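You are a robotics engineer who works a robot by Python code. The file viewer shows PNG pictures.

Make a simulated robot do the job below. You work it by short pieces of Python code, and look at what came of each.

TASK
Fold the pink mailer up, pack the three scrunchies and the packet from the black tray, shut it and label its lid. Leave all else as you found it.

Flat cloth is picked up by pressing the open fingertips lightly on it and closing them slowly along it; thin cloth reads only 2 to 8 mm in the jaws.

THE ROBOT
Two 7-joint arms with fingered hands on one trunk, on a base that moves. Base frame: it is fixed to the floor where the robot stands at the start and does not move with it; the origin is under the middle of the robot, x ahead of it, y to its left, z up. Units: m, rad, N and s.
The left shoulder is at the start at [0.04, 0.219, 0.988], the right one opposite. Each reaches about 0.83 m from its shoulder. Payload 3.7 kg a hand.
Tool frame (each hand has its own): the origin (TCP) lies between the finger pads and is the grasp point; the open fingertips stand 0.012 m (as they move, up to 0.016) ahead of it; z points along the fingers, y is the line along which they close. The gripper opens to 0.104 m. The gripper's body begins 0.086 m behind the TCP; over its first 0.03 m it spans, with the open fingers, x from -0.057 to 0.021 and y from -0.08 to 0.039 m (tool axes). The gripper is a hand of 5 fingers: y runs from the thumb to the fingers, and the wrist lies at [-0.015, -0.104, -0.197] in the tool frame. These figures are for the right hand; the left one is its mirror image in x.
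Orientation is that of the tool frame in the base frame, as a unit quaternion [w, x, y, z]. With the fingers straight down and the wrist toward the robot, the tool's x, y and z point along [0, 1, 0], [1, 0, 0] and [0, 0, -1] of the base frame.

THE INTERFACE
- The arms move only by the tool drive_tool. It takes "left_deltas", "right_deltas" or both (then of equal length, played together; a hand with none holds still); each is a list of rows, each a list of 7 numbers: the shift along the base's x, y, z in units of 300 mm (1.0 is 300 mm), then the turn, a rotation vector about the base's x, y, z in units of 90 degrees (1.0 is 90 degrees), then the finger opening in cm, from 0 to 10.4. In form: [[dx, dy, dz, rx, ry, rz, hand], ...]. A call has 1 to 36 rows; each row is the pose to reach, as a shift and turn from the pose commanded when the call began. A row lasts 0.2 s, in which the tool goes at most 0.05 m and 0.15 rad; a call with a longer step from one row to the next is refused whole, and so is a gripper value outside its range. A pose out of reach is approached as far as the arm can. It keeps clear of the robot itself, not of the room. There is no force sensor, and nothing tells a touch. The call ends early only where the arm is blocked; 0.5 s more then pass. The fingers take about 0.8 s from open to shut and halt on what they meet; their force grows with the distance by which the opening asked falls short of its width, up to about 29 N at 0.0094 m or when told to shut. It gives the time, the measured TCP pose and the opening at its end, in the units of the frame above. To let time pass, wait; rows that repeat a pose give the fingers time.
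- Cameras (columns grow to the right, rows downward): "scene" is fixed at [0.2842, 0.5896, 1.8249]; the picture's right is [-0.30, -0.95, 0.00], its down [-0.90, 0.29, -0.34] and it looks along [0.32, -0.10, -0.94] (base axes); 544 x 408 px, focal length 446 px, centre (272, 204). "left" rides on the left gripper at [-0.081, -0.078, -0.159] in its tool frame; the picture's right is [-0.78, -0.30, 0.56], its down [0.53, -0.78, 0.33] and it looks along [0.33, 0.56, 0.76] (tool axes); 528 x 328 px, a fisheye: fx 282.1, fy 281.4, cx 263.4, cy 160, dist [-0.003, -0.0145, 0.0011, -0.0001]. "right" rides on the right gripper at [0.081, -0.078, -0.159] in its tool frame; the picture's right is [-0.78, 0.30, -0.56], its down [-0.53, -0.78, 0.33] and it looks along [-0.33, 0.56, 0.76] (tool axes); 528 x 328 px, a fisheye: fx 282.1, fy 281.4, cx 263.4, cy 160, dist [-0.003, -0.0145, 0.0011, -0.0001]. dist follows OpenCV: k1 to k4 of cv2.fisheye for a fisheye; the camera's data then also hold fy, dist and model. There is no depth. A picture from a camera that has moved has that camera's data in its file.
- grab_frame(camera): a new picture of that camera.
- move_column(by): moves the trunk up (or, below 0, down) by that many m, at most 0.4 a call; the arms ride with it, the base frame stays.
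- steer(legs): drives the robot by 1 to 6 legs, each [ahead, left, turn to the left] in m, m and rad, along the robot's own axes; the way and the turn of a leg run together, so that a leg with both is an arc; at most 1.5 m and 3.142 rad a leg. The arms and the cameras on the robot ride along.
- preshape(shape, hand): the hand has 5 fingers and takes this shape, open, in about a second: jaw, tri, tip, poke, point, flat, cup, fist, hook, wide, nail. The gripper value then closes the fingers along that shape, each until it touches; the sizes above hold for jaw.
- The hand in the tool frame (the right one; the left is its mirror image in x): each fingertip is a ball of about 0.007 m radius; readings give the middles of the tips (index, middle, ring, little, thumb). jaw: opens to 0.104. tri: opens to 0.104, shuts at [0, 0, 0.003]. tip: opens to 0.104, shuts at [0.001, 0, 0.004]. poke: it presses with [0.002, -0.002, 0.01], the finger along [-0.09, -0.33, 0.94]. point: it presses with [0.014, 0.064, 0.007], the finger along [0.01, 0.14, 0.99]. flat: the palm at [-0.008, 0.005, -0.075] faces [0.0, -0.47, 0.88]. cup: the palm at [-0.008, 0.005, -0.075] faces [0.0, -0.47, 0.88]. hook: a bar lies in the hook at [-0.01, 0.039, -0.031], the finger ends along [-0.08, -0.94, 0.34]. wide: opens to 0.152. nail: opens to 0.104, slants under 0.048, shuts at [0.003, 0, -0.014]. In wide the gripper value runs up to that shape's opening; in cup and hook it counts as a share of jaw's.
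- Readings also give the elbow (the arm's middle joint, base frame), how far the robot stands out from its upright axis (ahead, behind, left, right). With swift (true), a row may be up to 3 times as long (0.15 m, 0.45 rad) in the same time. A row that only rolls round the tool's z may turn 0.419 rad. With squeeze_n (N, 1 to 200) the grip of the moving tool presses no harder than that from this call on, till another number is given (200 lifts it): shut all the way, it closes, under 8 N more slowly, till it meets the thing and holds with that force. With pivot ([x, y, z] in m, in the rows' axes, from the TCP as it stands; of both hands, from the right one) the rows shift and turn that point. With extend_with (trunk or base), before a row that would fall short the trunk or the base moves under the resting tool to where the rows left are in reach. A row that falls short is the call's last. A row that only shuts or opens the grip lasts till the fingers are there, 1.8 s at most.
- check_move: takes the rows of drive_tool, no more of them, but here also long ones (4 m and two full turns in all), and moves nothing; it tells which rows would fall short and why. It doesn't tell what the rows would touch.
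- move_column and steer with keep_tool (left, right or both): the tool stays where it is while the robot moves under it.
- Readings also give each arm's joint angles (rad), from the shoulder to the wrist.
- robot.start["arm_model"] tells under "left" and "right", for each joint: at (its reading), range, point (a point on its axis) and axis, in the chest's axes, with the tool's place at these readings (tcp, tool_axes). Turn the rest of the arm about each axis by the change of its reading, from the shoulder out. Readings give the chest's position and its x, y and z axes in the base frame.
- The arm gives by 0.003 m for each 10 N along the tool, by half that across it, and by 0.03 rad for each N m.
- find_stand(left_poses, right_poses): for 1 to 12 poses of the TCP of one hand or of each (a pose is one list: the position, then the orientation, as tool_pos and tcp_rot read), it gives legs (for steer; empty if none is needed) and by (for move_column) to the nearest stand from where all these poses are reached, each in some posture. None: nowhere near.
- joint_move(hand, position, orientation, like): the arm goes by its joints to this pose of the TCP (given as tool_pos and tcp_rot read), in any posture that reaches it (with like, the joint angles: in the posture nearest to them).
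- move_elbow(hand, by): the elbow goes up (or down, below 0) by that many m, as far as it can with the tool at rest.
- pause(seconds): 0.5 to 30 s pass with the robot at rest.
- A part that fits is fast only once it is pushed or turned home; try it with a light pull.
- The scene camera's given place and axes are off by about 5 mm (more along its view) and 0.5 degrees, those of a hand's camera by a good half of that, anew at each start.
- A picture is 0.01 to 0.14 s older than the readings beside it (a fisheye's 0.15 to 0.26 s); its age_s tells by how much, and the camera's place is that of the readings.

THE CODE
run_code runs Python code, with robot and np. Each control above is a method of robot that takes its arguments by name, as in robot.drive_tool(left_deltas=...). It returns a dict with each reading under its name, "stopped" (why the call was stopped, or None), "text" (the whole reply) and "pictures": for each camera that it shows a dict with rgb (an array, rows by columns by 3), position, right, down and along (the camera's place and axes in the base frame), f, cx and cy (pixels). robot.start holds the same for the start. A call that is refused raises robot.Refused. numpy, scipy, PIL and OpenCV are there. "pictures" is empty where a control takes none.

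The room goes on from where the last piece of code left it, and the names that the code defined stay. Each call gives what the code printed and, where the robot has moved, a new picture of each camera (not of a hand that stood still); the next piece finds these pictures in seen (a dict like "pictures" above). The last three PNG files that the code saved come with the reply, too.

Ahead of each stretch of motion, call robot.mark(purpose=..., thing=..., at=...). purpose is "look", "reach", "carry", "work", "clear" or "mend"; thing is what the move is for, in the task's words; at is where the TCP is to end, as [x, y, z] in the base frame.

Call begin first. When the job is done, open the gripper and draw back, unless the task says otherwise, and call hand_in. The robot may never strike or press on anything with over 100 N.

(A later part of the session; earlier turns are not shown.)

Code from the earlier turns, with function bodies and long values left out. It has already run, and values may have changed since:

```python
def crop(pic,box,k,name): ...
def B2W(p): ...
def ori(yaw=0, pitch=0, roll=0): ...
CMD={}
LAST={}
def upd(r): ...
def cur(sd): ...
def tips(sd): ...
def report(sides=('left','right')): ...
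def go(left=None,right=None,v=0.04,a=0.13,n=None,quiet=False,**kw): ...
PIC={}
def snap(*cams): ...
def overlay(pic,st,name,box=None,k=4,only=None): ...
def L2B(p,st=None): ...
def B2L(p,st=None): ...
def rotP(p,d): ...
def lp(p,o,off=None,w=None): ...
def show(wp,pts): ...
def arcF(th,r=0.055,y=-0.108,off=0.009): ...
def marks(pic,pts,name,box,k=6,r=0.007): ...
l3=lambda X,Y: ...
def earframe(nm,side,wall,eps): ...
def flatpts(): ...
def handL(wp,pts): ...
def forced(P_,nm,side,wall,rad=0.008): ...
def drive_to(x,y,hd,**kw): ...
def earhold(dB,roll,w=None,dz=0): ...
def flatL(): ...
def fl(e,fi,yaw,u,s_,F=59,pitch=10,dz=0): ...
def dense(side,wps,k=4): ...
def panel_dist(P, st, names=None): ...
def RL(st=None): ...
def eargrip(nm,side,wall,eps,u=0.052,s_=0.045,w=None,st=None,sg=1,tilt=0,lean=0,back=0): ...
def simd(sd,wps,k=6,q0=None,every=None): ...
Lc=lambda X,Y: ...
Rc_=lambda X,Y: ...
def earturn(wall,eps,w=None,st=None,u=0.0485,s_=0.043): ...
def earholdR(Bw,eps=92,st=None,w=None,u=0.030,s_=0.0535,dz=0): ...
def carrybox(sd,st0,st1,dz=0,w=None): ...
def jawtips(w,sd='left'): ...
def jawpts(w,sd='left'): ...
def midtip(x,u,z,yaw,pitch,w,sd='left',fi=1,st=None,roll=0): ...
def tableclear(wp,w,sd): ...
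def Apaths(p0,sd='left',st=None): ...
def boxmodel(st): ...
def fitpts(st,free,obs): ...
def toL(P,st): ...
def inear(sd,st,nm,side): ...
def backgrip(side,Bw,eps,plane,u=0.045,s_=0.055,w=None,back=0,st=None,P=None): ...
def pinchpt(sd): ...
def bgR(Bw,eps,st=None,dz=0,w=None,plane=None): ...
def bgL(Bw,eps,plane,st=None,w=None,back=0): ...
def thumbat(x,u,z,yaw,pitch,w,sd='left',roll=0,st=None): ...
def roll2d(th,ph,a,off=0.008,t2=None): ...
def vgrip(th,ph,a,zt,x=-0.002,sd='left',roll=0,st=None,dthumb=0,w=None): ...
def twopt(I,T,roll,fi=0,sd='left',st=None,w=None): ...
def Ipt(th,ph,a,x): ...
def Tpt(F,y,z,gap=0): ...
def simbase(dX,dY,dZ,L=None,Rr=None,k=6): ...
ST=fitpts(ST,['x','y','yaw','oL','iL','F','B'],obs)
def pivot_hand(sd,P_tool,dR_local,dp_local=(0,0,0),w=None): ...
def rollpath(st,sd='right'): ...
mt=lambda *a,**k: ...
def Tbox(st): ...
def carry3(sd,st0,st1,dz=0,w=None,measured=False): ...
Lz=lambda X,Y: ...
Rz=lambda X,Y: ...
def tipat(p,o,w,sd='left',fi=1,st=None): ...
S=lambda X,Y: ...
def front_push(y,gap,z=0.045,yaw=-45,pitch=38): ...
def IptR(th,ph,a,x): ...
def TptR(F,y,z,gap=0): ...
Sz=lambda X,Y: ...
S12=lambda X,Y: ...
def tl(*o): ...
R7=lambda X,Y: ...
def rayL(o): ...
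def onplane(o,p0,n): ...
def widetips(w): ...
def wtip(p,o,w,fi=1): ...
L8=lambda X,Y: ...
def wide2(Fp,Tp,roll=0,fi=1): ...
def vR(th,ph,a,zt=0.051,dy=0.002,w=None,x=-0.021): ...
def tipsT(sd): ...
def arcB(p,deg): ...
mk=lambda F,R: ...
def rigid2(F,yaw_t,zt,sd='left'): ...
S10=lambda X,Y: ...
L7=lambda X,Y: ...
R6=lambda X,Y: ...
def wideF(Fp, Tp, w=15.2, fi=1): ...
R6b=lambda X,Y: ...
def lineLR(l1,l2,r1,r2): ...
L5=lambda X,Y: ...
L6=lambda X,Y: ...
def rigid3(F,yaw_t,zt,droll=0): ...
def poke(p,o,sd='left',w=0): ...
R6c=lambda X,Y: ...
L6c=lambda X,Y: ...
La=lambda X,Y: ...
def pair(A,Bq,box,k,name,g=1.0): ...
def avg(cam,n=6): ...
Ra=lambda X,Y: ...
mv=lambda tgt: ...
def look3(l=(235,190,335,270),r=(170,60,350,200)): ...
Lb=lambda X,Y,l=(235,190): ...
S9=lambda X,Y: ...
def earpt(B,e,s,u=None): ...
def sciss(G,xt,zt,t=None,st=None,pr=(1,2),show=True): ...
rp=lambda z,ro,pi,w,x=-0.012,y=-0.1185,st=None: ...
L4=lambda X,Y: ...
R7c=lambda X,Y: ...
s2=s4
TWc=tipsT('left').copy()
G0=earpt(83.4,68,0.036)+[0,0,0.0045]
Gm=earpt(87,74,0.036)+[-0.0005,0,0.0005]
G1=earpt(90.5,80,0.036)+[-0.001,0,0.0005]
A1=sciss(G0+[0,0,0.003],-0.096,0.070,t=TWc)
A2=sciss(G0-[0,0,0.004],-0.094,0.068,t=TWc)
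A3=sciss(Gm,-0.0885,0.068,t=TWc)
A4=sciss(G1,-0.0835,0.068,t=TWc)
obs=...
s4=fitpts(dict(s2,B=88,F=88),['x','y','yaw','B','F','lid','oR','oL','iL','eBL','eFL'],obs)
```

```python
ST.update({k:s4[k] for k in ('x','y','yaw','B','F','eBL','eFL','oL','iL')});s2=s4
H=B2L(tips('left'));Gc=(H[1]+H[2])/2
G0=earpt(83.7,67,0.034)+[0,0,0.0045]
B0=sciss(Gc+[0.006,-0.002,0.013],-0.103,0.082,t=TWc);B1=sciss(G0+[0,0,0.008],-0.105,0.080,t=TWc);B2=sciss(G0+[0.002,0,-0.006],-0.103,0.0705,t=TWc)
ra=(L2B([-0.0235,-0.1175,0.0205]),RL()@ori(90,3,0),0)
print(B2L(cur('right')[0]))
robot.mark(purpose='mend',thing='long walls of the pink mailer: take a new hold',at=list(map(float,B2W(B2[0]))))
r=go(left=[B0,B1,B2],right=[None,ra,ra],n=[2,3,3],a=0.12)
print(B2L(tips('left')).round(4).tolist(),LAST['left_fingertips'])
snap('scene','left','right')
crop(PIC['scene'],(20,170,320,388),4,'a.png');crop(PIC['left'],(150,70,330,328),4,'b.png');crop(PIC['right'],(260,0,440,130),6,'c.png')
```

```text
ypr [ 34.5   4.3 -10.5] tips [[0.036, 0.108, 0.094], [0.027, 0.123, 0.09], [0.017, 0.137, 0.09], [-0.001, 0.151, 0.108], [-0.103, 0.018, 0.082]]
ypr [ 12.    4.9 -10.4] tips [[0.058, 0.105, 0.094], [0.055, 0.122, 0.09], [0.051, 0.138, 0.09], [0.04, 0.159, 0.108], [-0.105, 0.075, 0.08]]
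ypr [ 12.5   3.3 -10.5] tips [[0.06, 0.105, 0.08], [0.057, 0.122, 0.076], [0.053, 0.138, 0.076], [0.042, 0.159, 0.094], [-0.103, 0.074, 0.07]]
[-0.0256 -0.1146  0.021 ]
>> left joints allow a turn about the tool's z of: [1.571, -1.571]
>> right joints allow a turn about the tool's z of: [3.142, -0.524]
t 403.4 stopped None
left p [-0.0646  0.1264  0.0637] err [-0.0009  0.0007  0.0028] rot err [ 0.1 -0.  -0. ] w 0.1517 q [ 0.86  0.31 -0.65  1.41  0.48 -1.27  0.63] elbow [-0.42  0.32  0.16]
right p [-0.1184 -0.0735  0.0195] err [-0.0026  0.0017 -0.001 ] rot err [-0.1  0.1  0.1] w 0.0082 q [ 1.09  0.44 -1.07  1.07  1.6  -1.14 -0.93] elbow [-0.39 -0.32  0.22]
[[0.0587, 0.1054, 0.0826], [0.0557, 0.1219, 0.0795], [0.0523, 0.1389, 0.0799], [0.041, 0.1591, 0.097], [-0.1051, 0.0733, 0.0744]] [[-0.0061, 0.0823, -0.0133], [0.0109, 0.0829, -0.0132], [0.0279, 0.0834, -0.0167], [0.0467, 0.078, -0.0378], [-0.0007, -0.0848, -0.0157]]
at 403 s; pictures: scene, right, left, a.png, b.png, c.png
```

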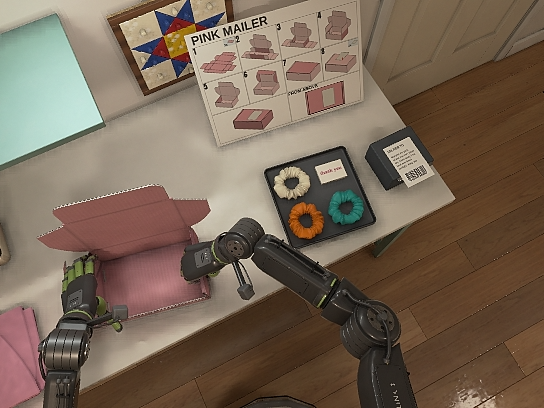

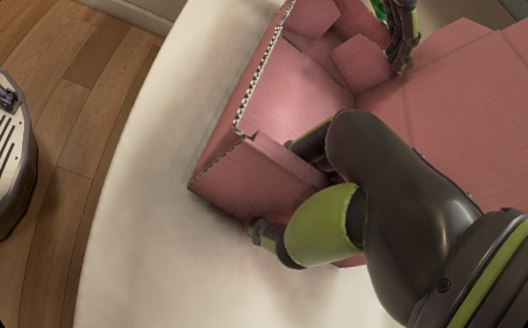

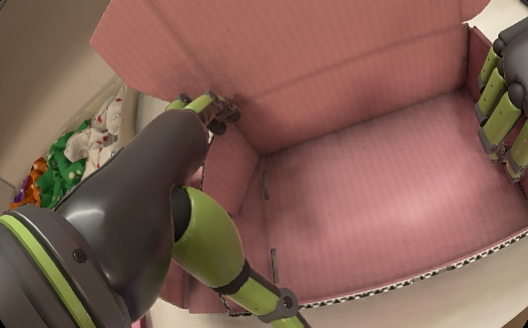

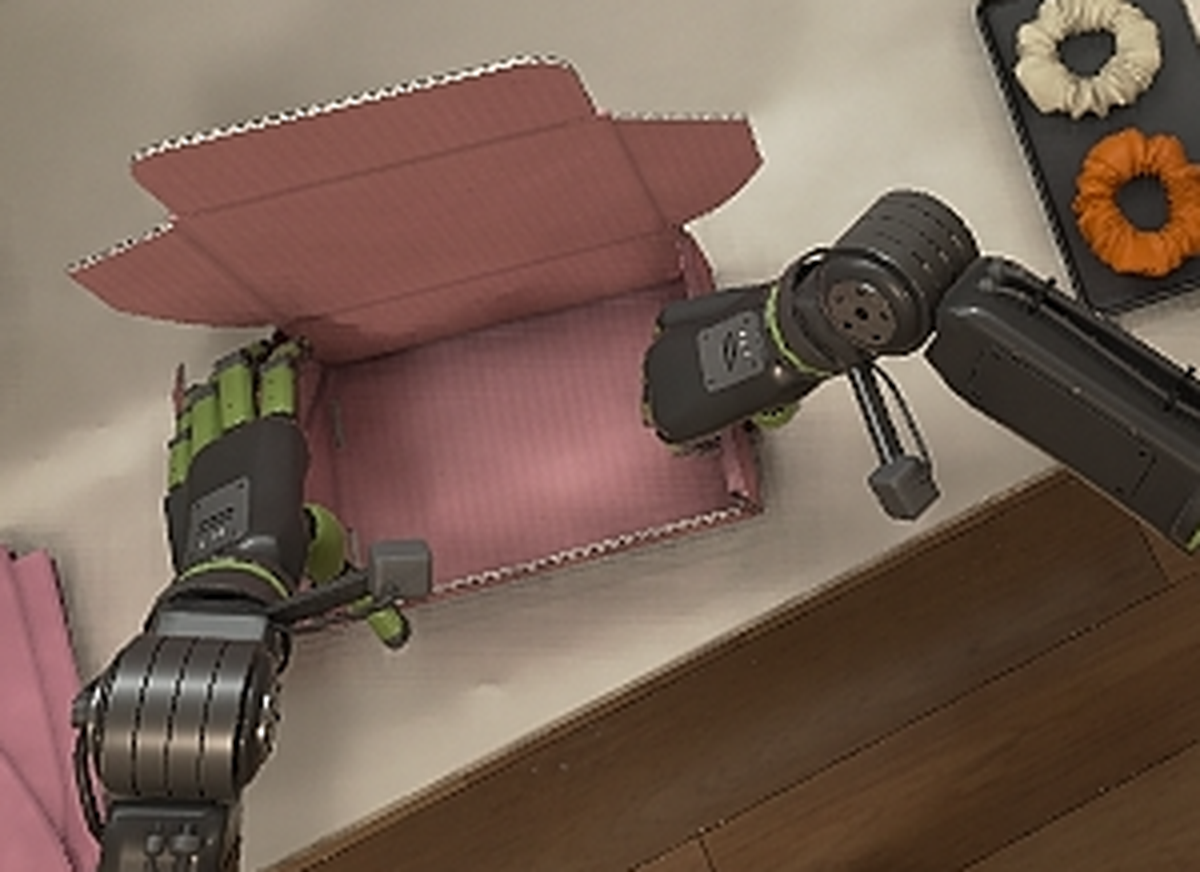

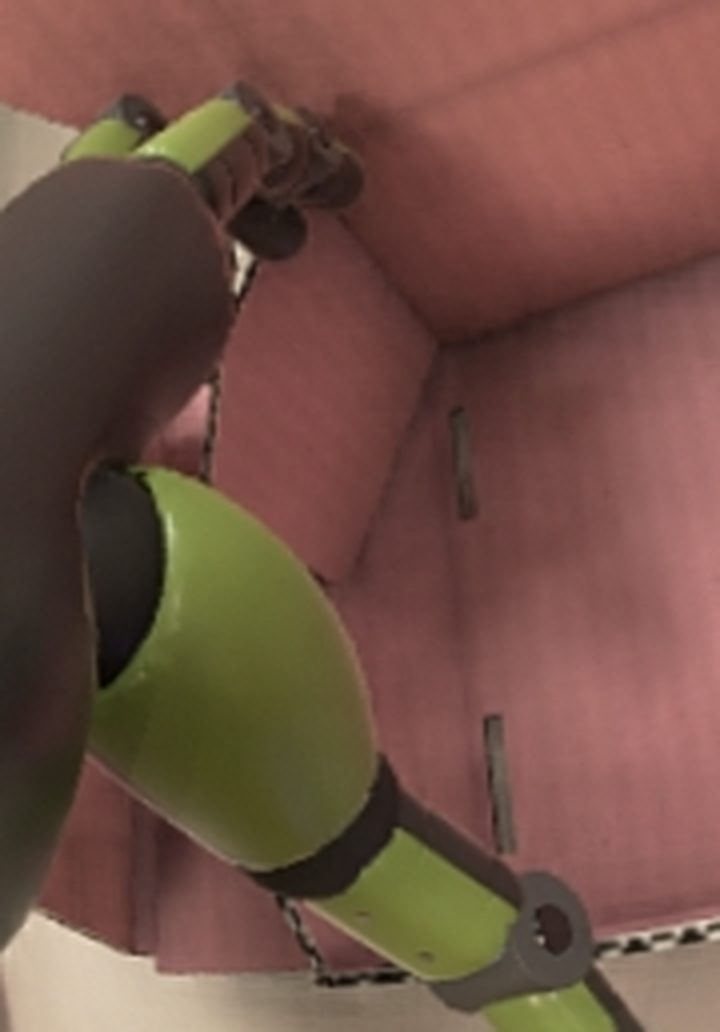

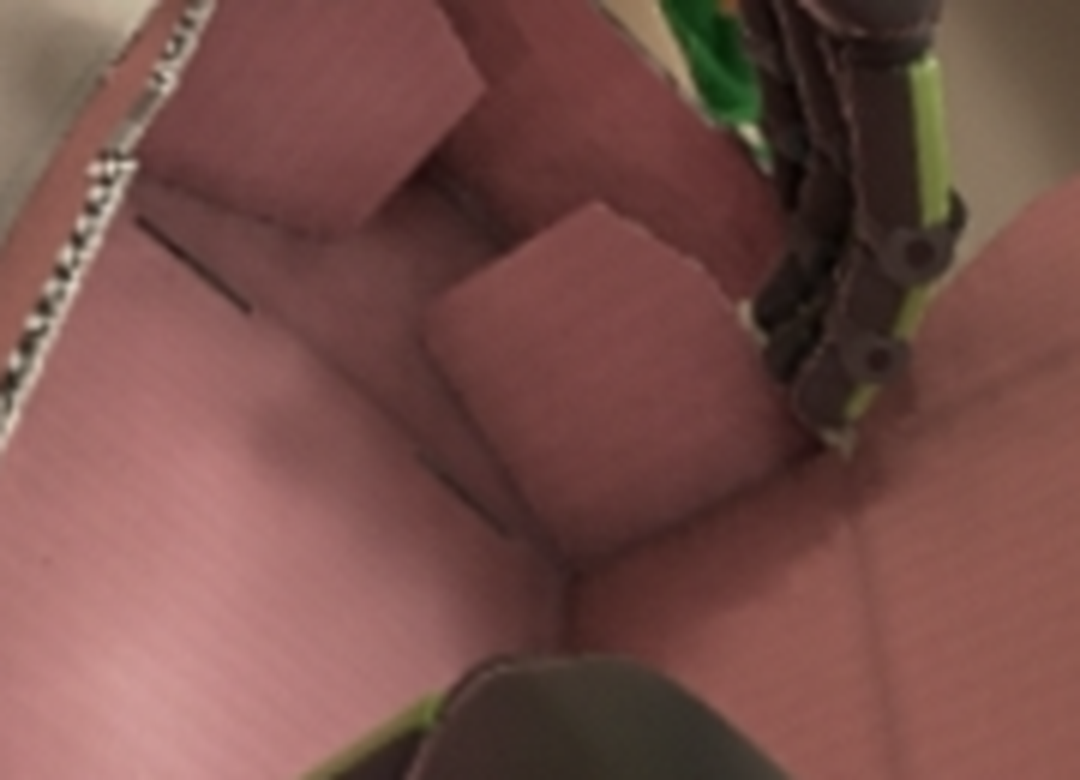

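```python
L4b=lambda X,Y:(PIC['left'],150+X/4-0.5,70+Y/4-0.5)
R6d=lambda X,Y:(PIC['right'],260+X/6-0.5,Y/6-0.5)
obs=[S(172,222)+('lid',2),S(604,116)+('lid',3),S(762,511)+('base',0),S(325,368)+('base',2),S(686,230)+('B',3),
     L4b(440,345)+('base',2),L4b(322,980)+('F',2),L4b(207,490)+('eBL',3),L4b(335,585)+('eBL',1),(PIC['left'],465,25)+('B',3),(PIC['left'],464,87)+('base',1),R6d(570,573)+('base',2),R6d(848,447)+('B',2),R6d(598,200)+('eBL',3),(PIC['right'],187.5,187.5)+('base',0),(PIC['right'],235,126)+('F',3)]
s4=fitpts(dict(s2),['x','y','yaw','B','F','eBL'],obs)
ST.update({k:s4[k] for k in ('x','y','yaw','B','F','eBL')});s2=s4
H=B2L(tips('left'));print(H.round(4).tolist());Gc=(H[1]+H[2])/2;print(Gc,earpt(ST['B'],ST['eBL'],0.03))
Hc=handL(cur('left'),TWc);Gcmd=(Hc[1]+Hc[2])/2;print(Gcmd,Hc[4])
B3=sciss(Gcmd+[-0.001,0,-0.0055],Hc[4][0]+0.002,0.072,t=TWc)
r=go(left=[B3],n=[3])
print(B2L(tips('left')).round(4).tolist(),LAST['left_fingertips'])
snap('scene','left','right')
crop(PIC['left'],(150,70,330,328),4,'b.png');crop(PIC['right'],(260,0,440,130),6,'c.png')
```

```text
{'x': -0.0678, 'y': 0.0349, 'yaw': -11.5295, 'B': 84.0588, 'F': 84.9082, 'eBL': 67.8115} res [ 0.5  0.7  0.5 -0.1  0.7  0.5 -0.3  0.8 -0.8 -1.3 -3.8  1.2 -1.1  0.3 -1.3 -1.1  1.3 -1.2  0.5 -4.6  2.6 -4.5 -1.7  1.2 -3.3 -0.2 -2.   0.6  0.1
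 -1.7 -0.3  0.7]
[[0.0654, 0.1022, 0.0826], [0.063, 0.1187, 0.0795], [0.0601, 0.1359, 0.0799], [0.0496, 0.1565, 0.097], [-0.0996, 0.0761, 0.0744]]
[0.0615 0.1273 0.0797] [0.0562 0.1283 0.0776]
[0.0627 0.1272 0.0763] [-0.0974  0.0767  0.0705]
ypr [ 14.1   0.9 -10.4] tips [[0.067, 0.102, 0.074], [0.064, 0.119, 0.071], [0.06, 0.135, 0.071], [0.049, 0.156, 0.089], [-0.095, 0.068, 0.072]]
>> left joints allow a turn about the tool's z of: [1.571, -1.396]
t 404.4 stopped None
left p [-0.065   0.122   0.0614] err [-0.0011  0.0008  0.0025] rot err [ 0.  -0.  -0.8] w 0.152 q [ 0.87  0.28 -0.65  1.38  0.46 -1.32  0.67] elbow [-0.41  0.31  0.16]
[[0.066, 0.1015, 0.0768], [0.0628, 0.117, 0.0741], [0.0603, 0.1353, 0.0749], [0.0485, 0.1553, 0.0913], [-0.0974, 0.0703, 0.0754]] [[-0.0061, 0.0823, -0.0133], [0.01, 0.0828, -0.0135], [0.0279, 0.0846, -0.0176], [0.0467, 0.078, -0.0378], [0.0012, -0.0838, -0.0158]]
at 404 s; pictures: scene, left, b.png, c.png
```

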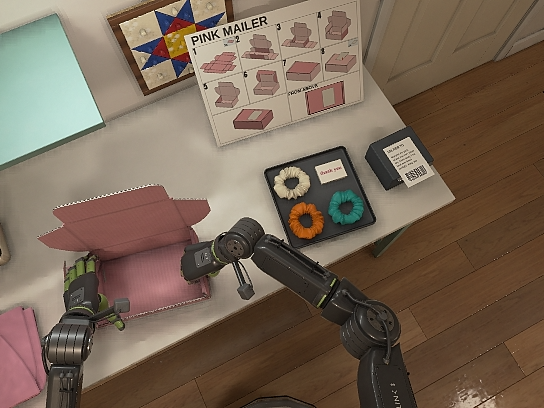

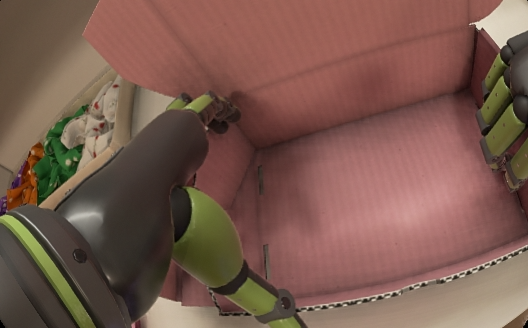

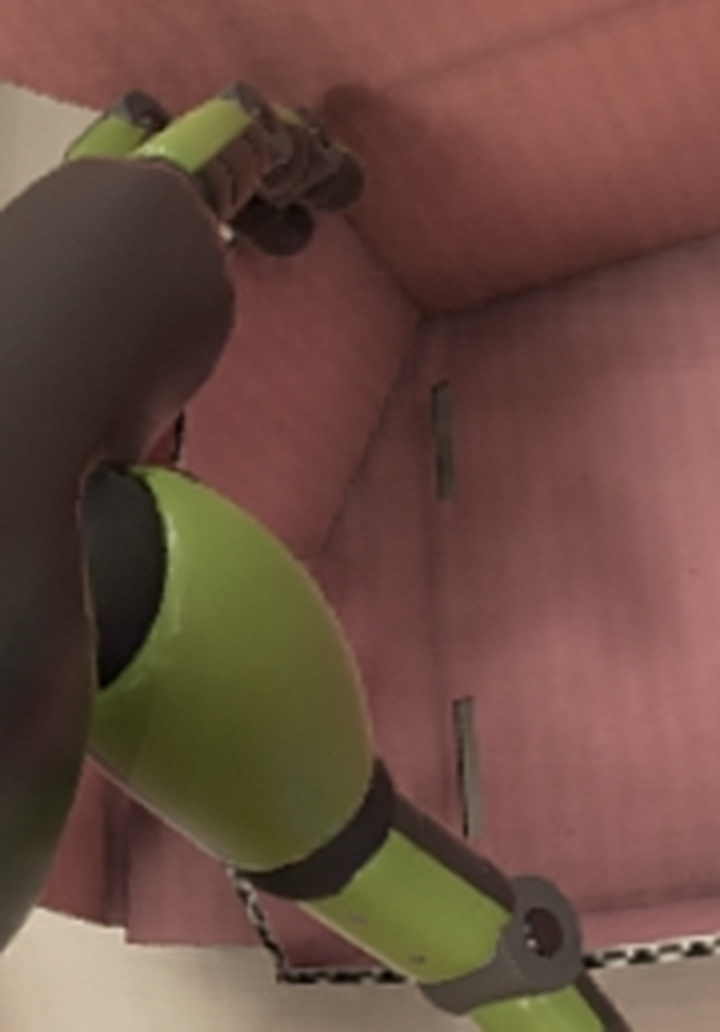

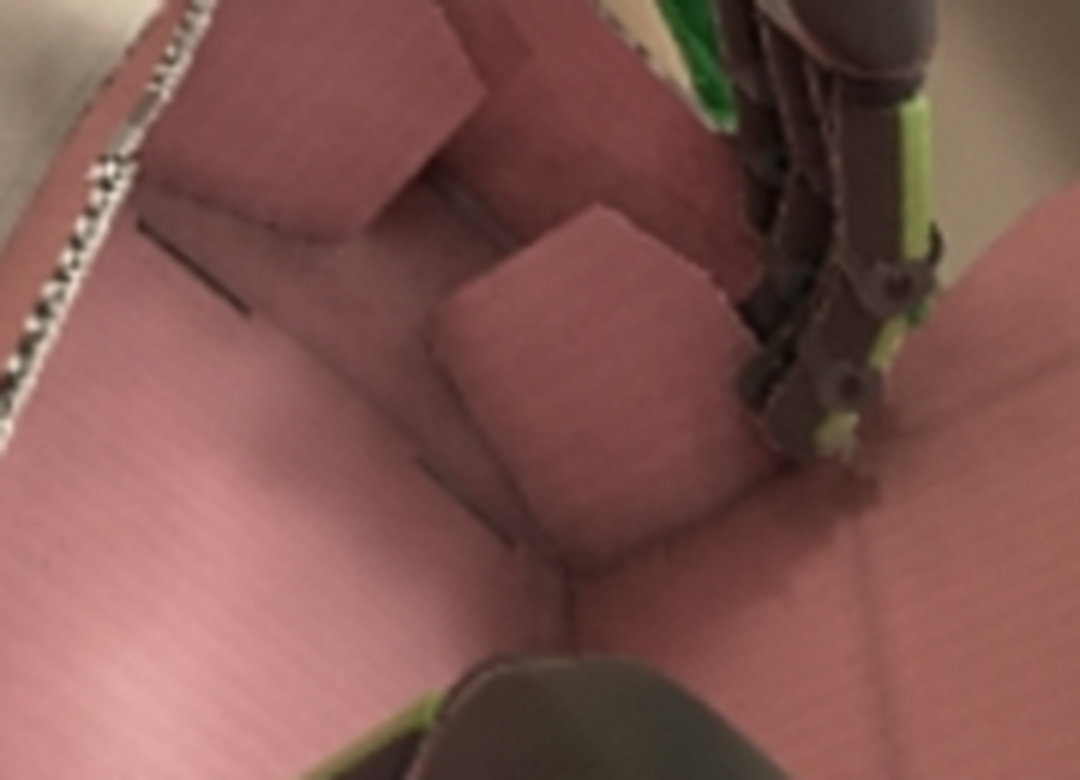

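```python
B4=sciss(np.array([0.0605,0.127,0.062]),-0.096,0.0715,t=TWc)
B5=sciss(np.array([0.051,0.125,0.061]),-0.0935,0.0715,t=TWc)
B6=sciss(np.array([0.042,0.1235,0.060]),-0.091,0.0715,t=TWc)
simd('left',[B4,B5,B6])
robot.mark(purpose='work',thing='long walls of the pink mailer: stand them upright',at=list(map(float,B2W(B6[0]))))
r=go(left=[B4,B5,B6],n=[2,2,3])
print(B2L(tips('left')).round(4).tolist(),LAST['left_fingertips'])
snap('scene','left','right')
crop(PIC['scene'],(20,170,320,388),4,'a.png');crop(PIC['left'],(0,0,528,328),2,'b.png');crop(PIC['right'],(0,0,528,328),2,'c.png')
```

```text
ypr [ 15.   -2.  -10.4] tips [[0.066, 0.102, 0.066], [0.062, 0.119, 0.062], [0.059, 0.135, 0.062], [0.048, 0.156, 0.08], [-0.096, 0.067, 0.072]]
ypr [ 24.4  -2.4 -10.4] tips [[0.061, 0.101, 0.065], [0.054, 0.117, 0.061], [0.048, 0.133, 0.061], [0.034, 0.151, 0.079], [-0.094, 0.04, 0.071]]
ypr [ 31.5  -2.7 -10.4] tips [[0.054, 0.101, 0.064], [0.046, 0.116, 0.06], [0.038, 0.131, 0.06], [0.022, 0.148, 0.078], [-0.091, 0.021, 0.072]]
left [-0.065  0.121  0.054] [ 0.89  0.27 -0.65  1.33  0.47 -1.34  0.67] e 0.0 elb [-0.41  0.31  0.16] wr [-0.17  0.17  0.25]
left [-0.07   0.108  0.054] [ 0.88  0.21 -0.67  1.35  0.34 -1.42  0.87] e 0.0 elb [-0.41  0.29  0.16] wr [-0.17  0.14  0.25]
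left [-0.074  0.099  0.053] [ 0.88  0.17 -0.68  1.35  0.25 -1.48  1.01] e 0.0 elb [-0.41  0.28  0.15] wr [-0.18  0.11  0.25]
>> left joints allow a turn about the tool's z of: [1.92, -1.222]
t 406.3 stopped None
left p [-0.0741  0.0985  0.0595] err [-0.0005 -0.0003  0.0063] rot err [ 0.1 -0.1 -1.9] w 0.1517 q [ 0.9   0.18 -0.7   1.36  0.29 -1.48  0.99] elbow [-0.4   0.28  0.16]
[[0.0553, 0.0982, 0.07], [0.0474, 0.111, 0.0671], [0.0406, 0.1292, 0.0681], [0.0248, 0.1457, 0.0848], [-0.0947, 0.0231, 0.0805]] [[-0.0061, 0.0823, -0.0133], [0.0092, 0.0817, -0.0131], [0.0279, 0.0846, -0.0176], [0.0467, 0.078, -0.0378], [0.0005, -0.0856, -0.0176]]
at 406 s; pictures: scene, left, a.png, b.png, c.png
```

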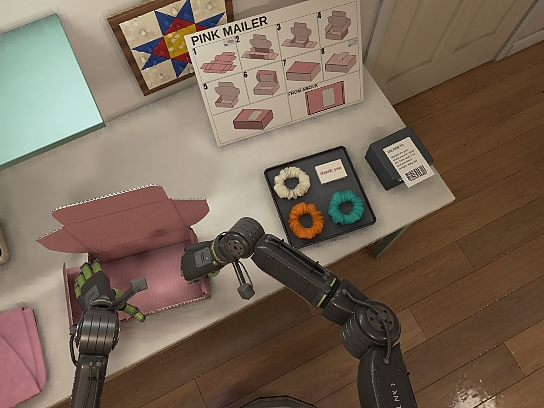

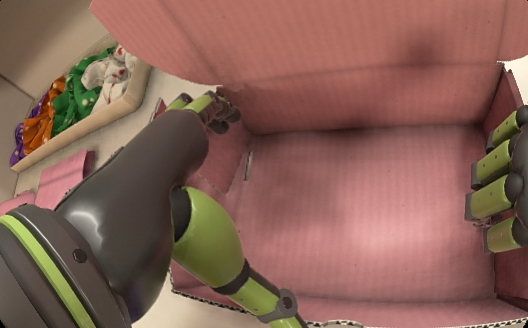

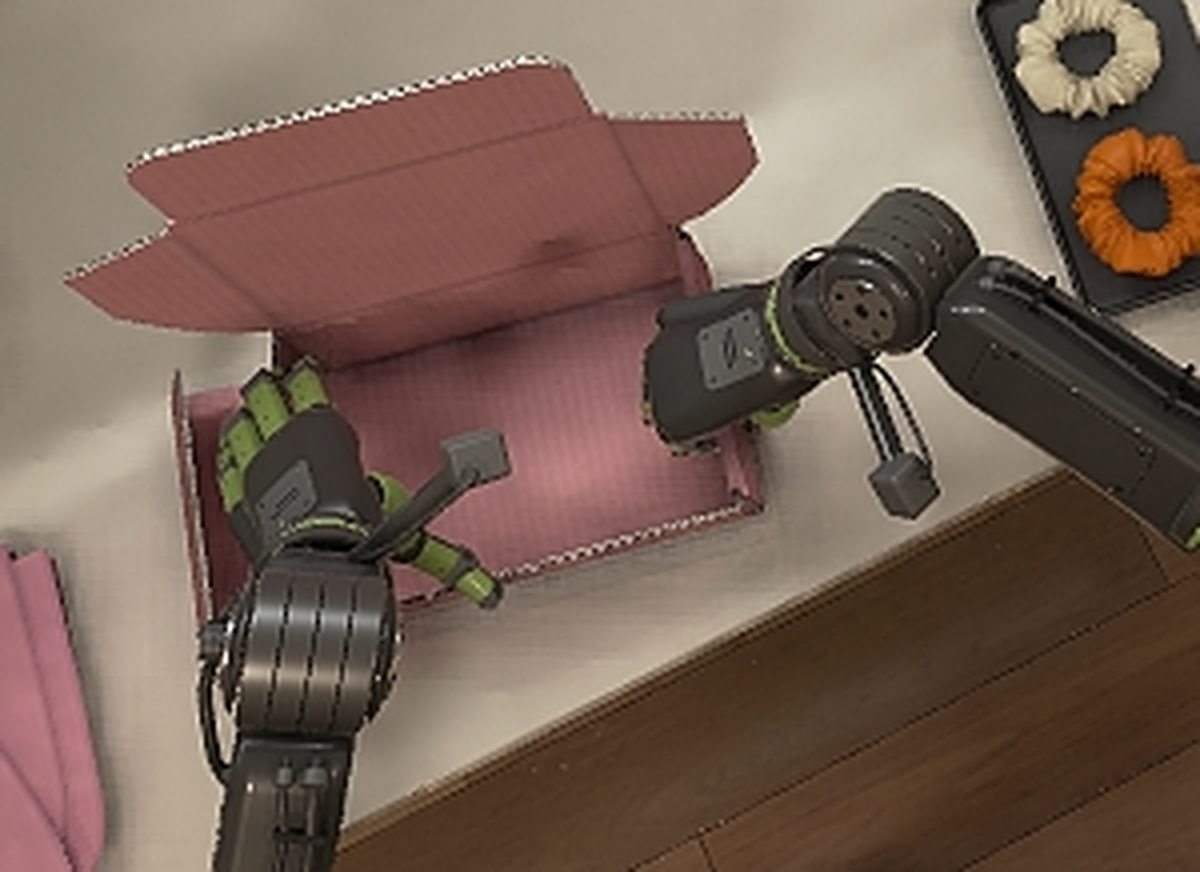

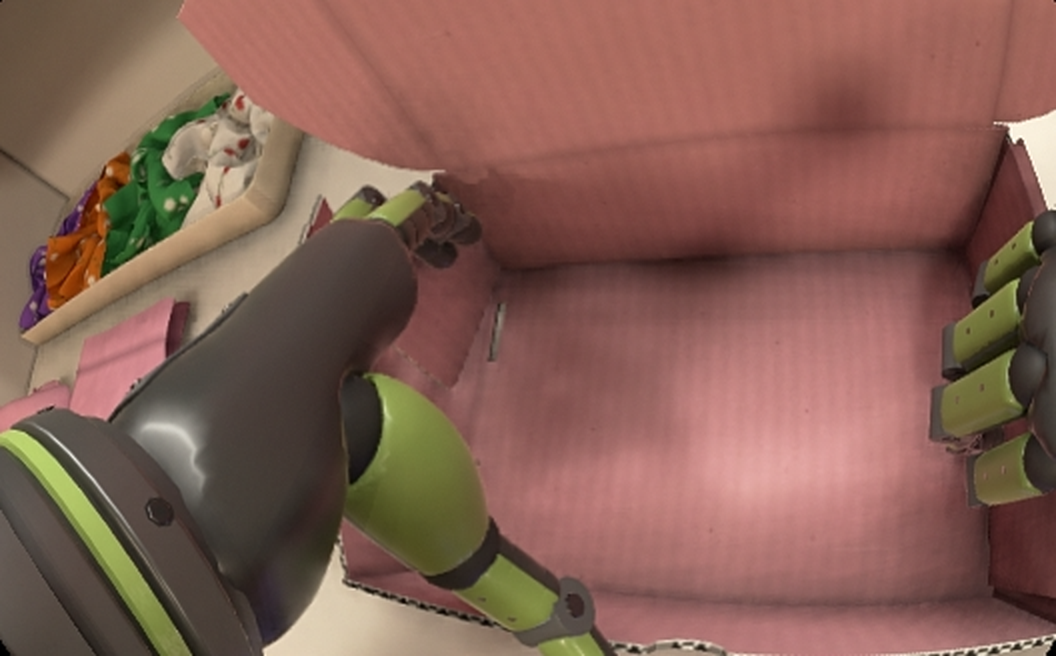

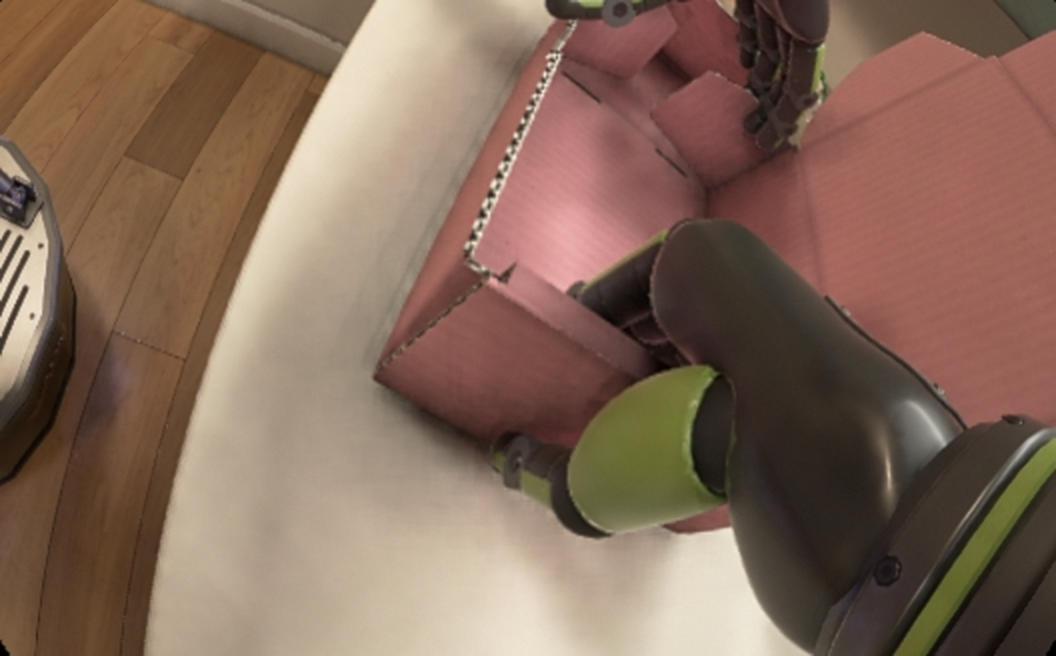

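```python
obs=[S(170,227)+('lid',2),S(598,116)+('lid',3),S(762,508)+('base',0),S(680,228)+('B',3),S(273,335)+('B',2),
     Lc(500,270)+('base',2),Lc(346,582)+('F',2),Lc(450,390)+('eBL',1),Lc(1006,127)+('B',3),Lc(966,250)+('base',1),Lc(990,592)+('base',0),Rc_(708,189)+('base',2),Rc_(710,70)+('eBL',3),Rc_(374,377)+('base',0),Rc_(466,258)+('F',3)]
s4=fitpts(dict(s2,eBL=80),['x','y','yaw','B','F','eBL'],obs)
ST.update({k:s4[k] for k in ('x','y','yaw','B','F','eBL')});s2=s4
print(B2L(cur('right')[0]),B2L(tips('right')).round(4).tolist())
Rr=RL()@ori(90,3,0)
g1=(L2B([-0.022,-0.115,0.022]),Rr,1.5);g2=(L2B([0.003,-0.115,0.027]),Rr,1.5);g3=(L2B([0.003,-0.1175,0.027]),Rr,0)
simd('right',[g1,g2,g3])
robot.mark(purpose='mend',thing='right fold of the pink mailer: grip it at its middle',at=list(map(float,B2W(g3[0]))))
r=go(right=[g1,g2,g3,g3],n=[2,2,2,1],squeeze_n=29)
print(B2L(tips('right')).round(4).tolist())
c=cur('left')
PK=np.array([-0.003,-0.001,0.003])
E0=earpt(84,66,0.04)
u1=(c[0]+RL()@[-0.004,0,0.028],c[1],15.2)
u2=(L2B([-0.015,0.105,0.125]),RL()@ori(5,14,-3),15.2)
robot.mark(purpose='reach',thing='back left ear of the pink mailer',at=list(map(float,B2W(u2[0]))))
r=go(left=[u1,u2],v=[0.012,0.025],a=0.13)
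print(B2L(tips('left')).round(3).tolist())
r=robot.preshape(shape='poke',hand='left');upd(r);print(LAST['left_fingertips'],LAST['left_width'])
CMD['left'][2]=0
snap('scene','left','right')
crop(PIC['scene'],(20,170,320,388),4,'a.png');crop(PIC['left'],(0,0,528,328),2,'b.png');crop(PIC['right'],(0,0,528,328),2,'c.png')
```

```text
{'x': -0.0691, 'y': 0.0353, 'yaw': -10.8036, 'B': 83.9109, 'F': 84.7011, 'eBL': 81.2412} res [ 0.4  0.6  1.3 -0.2  1.   1.   0.1 -0.8  1.  -0.2 -1.4  0.3 -2.   0.8 -0.  -1.5 -0.2 -1.   3.1 -2.2  3.3  3.2 -2.5  0.8 -1.1  0.6  1.  -1.3  0.8
 -0.2]
[-0.0252 -0.1173  0.0205] [[-0.0332, -0.107, 0.0169], [-0.0159, -0.1073, 0.0182], [0.002, -0.1073, 0.0205], [0.0154, -0.1064, 0.0334], [-0.0264, -0.1264, 0.0165]]
right [-0.112 -0.074  0.022] [ 1.11  0.4  -1.07  1.01  1.62 -1.17 -1.01] e 0.0 elb [-0.39 -0.31  0.22] wr [-0.12 -0.19  0.21]
right [-0.088 -0.078  0.027] [ 1.17  0.32 -1.06  0.81  1.65 -1.21 -1.12] e 0.0 elb [-0.37 -0.29  0.23] wr [-0.09 -0.19  0.22]
right [-0.088 -0.081  0.027] [ 1.17  0.33 -1.05  0.81  1.65 -1.21 -1.12] e 0.0 elb [-0.37 -0.29  0.23] wr [-0.09 -0.2   0.22]
>> right joints allow a turn about the tool's z of: [2.967, -0.175]
t 408.3 stopped None
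right p [-0.0893 -0.0787  0.0275] err [-0.0011  0.002   0.0005] rot err [0.1 0.1 0.6] w 0.0098 q [ 1.17  0.32 -1.04  0.8   1.65 -1.22 -1.13] elbow [-0.37 -0.28  0.23]
[[-0.0043, -0.1056, 0.0251], [0.0131, -0.1033, 0.0246], [0.0296, -0.1027, 0.028], [0.0447, -0.1016, 0.0401], [0.0017, -0.124, 0.026]]
>> left joints allow a turn about the tool's z of: [1.92, -2.094]
t 410.4 stopped None
left p [-0.0679  0.139   0.1196] err [-0.0037 -0.0023 -0.0054] rot err [ 0.4  1.3 -1. ] w 0.1517 q [ 0.9   0.4  -0.7   1.6   0.43 -1.29  0.61] elbow [-0.42  0.35  0.17]
[[0.059, 0.103, 0.151], [0.057, 0.118, 0.149], [0.057, 0.136, 0.154], [0.046, 0.156, 0.171], [-0.103, 0.094, 0.117]]
[[-0.0022, 0.0018, 0.0049], [0.0089, -0.0031, -0.0419], [0.0247, -0.0066, -0.0491], [0.0396, -0.0077, -0.0547], [-0.0107, -0.0004, -0.0387]] 0.0
at 412 s; pictures: scene, right, left, a.png, b.png, c.png
```

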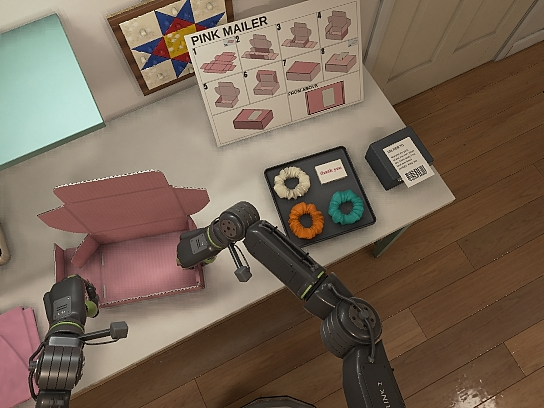

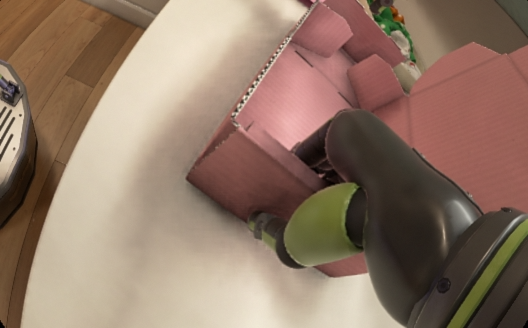

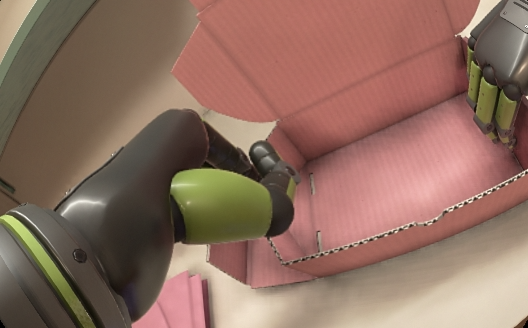

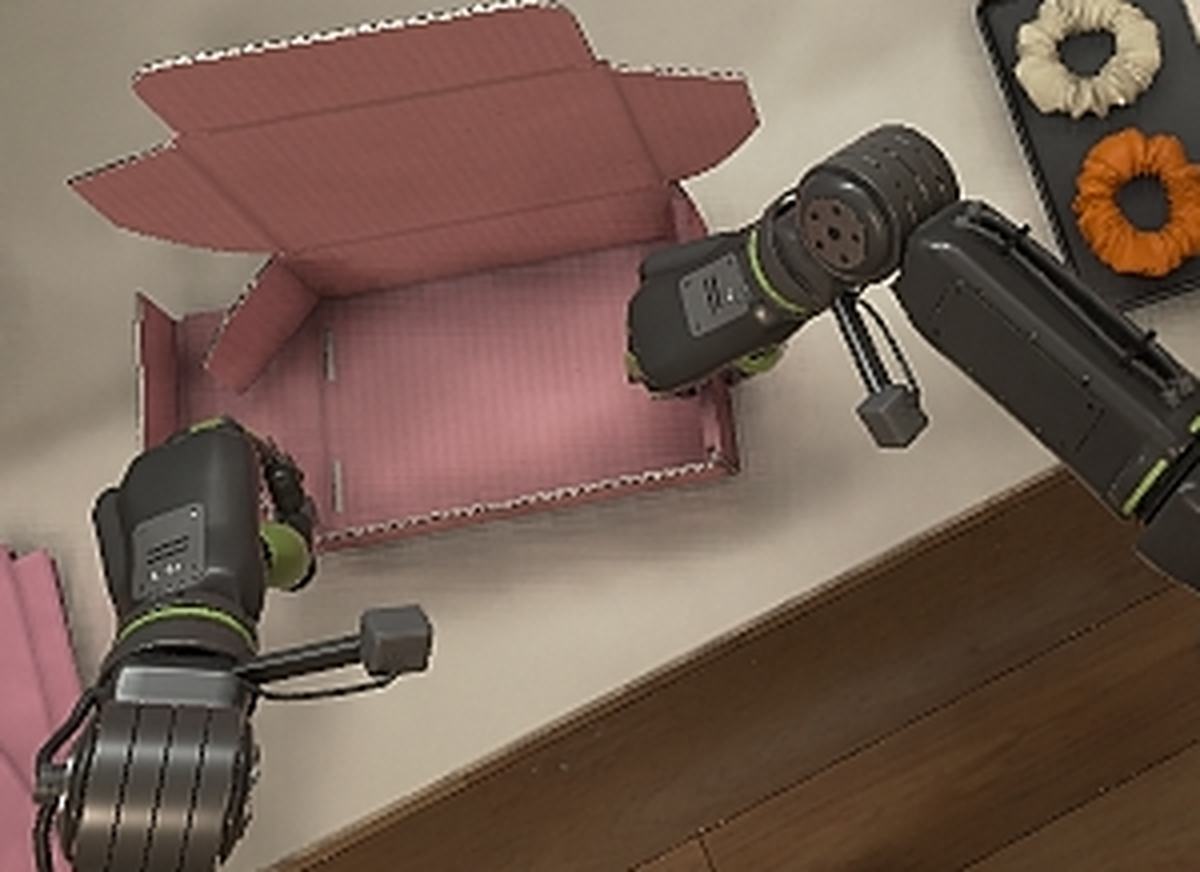

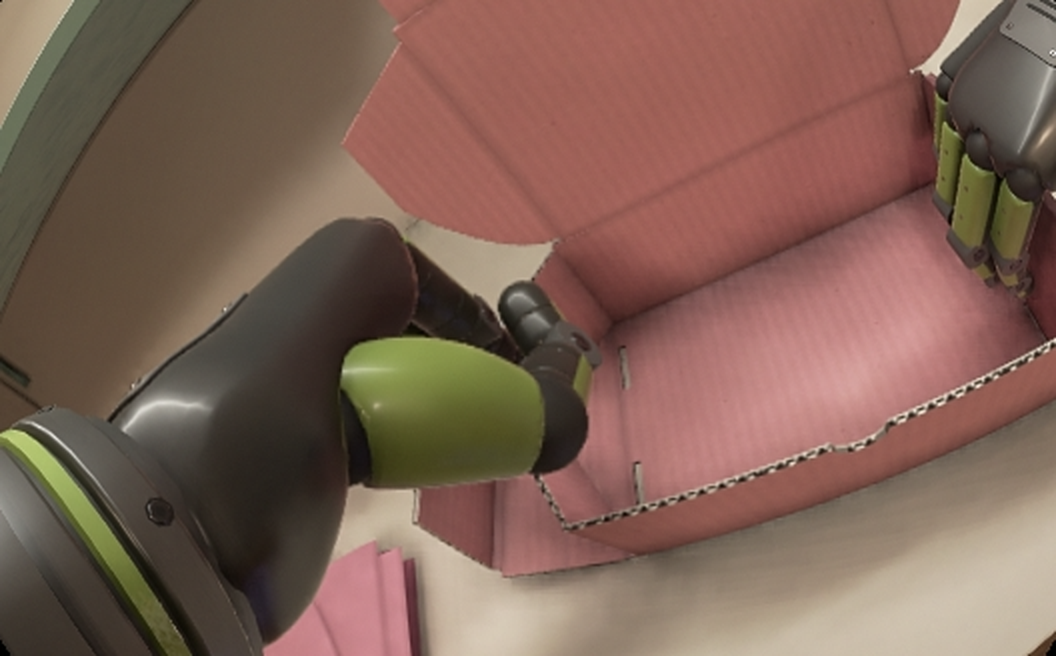

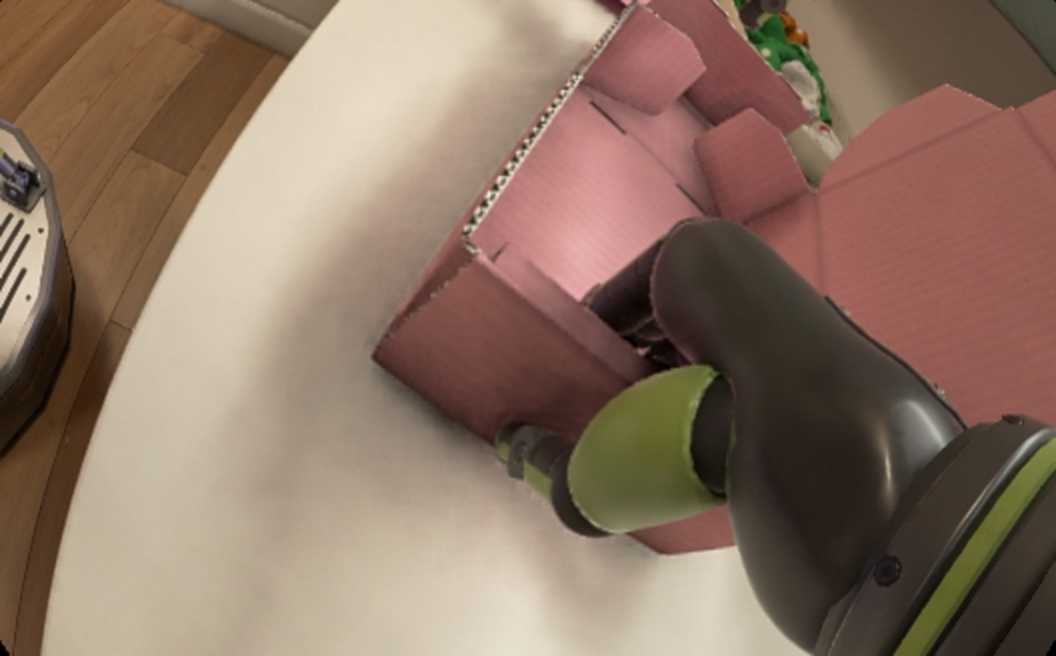

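```python
obs=[S(178,135)+('lid',2),S(603,62)+('lid',3),S(738,470)+('base',0),S(676,180)+('B',3),S(280,256)+('B',2),S(320,298)+('base',2),S(207,367)+('eBL',3),S(237,393)+('eBL',1),S(138,295)+('iL',2),S(178,317)+('oL',2),
     Lc(612,324)+('base',2),Lc(567,528)+('F',2),Lc(556,242)+('B',2),Lc(920,70)+('B',3),Lc(505,576)+('oL',3),Lc(416,522)+('iL',3),Lc(637,555)+('base',3),
     Rc_(748,107)+('eBL',3),Rc_(704,68)+('eFL',3),Rc_(372,357)+('base',0),Rc_(467,245)+('F',3),Rc_(480,257)+('oR',3),Rc_(818,188)+('B',2),Rc_(638,3)+('F',2)]
s4=fitpts(dict(s2,x=-0.04,yaw=-16,eBL=55,F=88,oL=5),['x','y','yaw','B','F','lid','oR','oL','iL','eBL','eFL'],obs)
overlay(PIC['right'],s4,'a.png',(170,0,440,200),4)
overlay(PIC['left'],s4,'b.png',(160,0,528,328),3)
overlay(PIC['scene'],s4,'c.png',(20,160,240,330),5)
print(B2L(tips('left'),s4).round(4).tolist(),B2L(tips('right'),s4).round(4).tolist(),LAST['right_width']);report()
```

```text
{'x': -0.0329, 'y': 0.029, 'yaw': -15.761, 'B': 83.9457, 'F': 86.3677, 'lid': -0.6005, 'oR': 90.4639, 'oL': 9.3104, 'iL': 88.4787, 'eBL': 47.8238, 'eFL': 60.8942} res [-0.2  0.5  0.9 -0.6  1.2  0.5  1.3  0.1 -0.6 -0.3  0.4  0.8 -0.3  0.1  2.6 -0.4  0.9 -0.1  3.1  0.5 -0.6  0.9 -0.3 -2.2 -1.9  1.9 -0.9  0.4 -0.1
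 -0.6 -0.4  0.2  0.4 -0.4  0.7  1.  -1.1  0.5  0.1  0.4 -0.1 -1.   0.4  0.2 -2.8  1.2 -0.7 -1. ]
[[-0.0587, 0.0989, 0.1188], [-0.0769, 0.1093, 0.1624], [-0.0848, 0.1242, 0.1677], [-0.0899, 0.1387, 0.172], [-0.0702, 0.0905, 0.161]] [[-0.0277, -0.1065, 0.0241], [-0.0157, -0.107, 0.0251], [-0.0006, -0.1049, 0.0286], [0.0168, -0.105, 0.0403], [-0.0249, -0.1247, 0.0257]] 0.0093
t 412.0 stopped None
left p [-0.0652  0.1428  0.123 ] err [-0.0011  0.0016 -0.002 ] rot err [-0.  -0.1  0.1] w 0.0 q [ 0.89  0.41 -0.7   1.61  0.4  -1.28  0.63] elbow [-0.42  0.35  0.17]
right p [-0.0896 -0.0778  0.0272] err [-0.0015  0.0029  0.0002] rot err [0.1 0.1 0.1] w 0.0093 q [ 1.16  0.33 -1.04  0.81  1.65 -1.22 -1.12] elbow [-0.37 -0.29  0.23]
at 412 s; pictures: a.png, b.png, c.png
```

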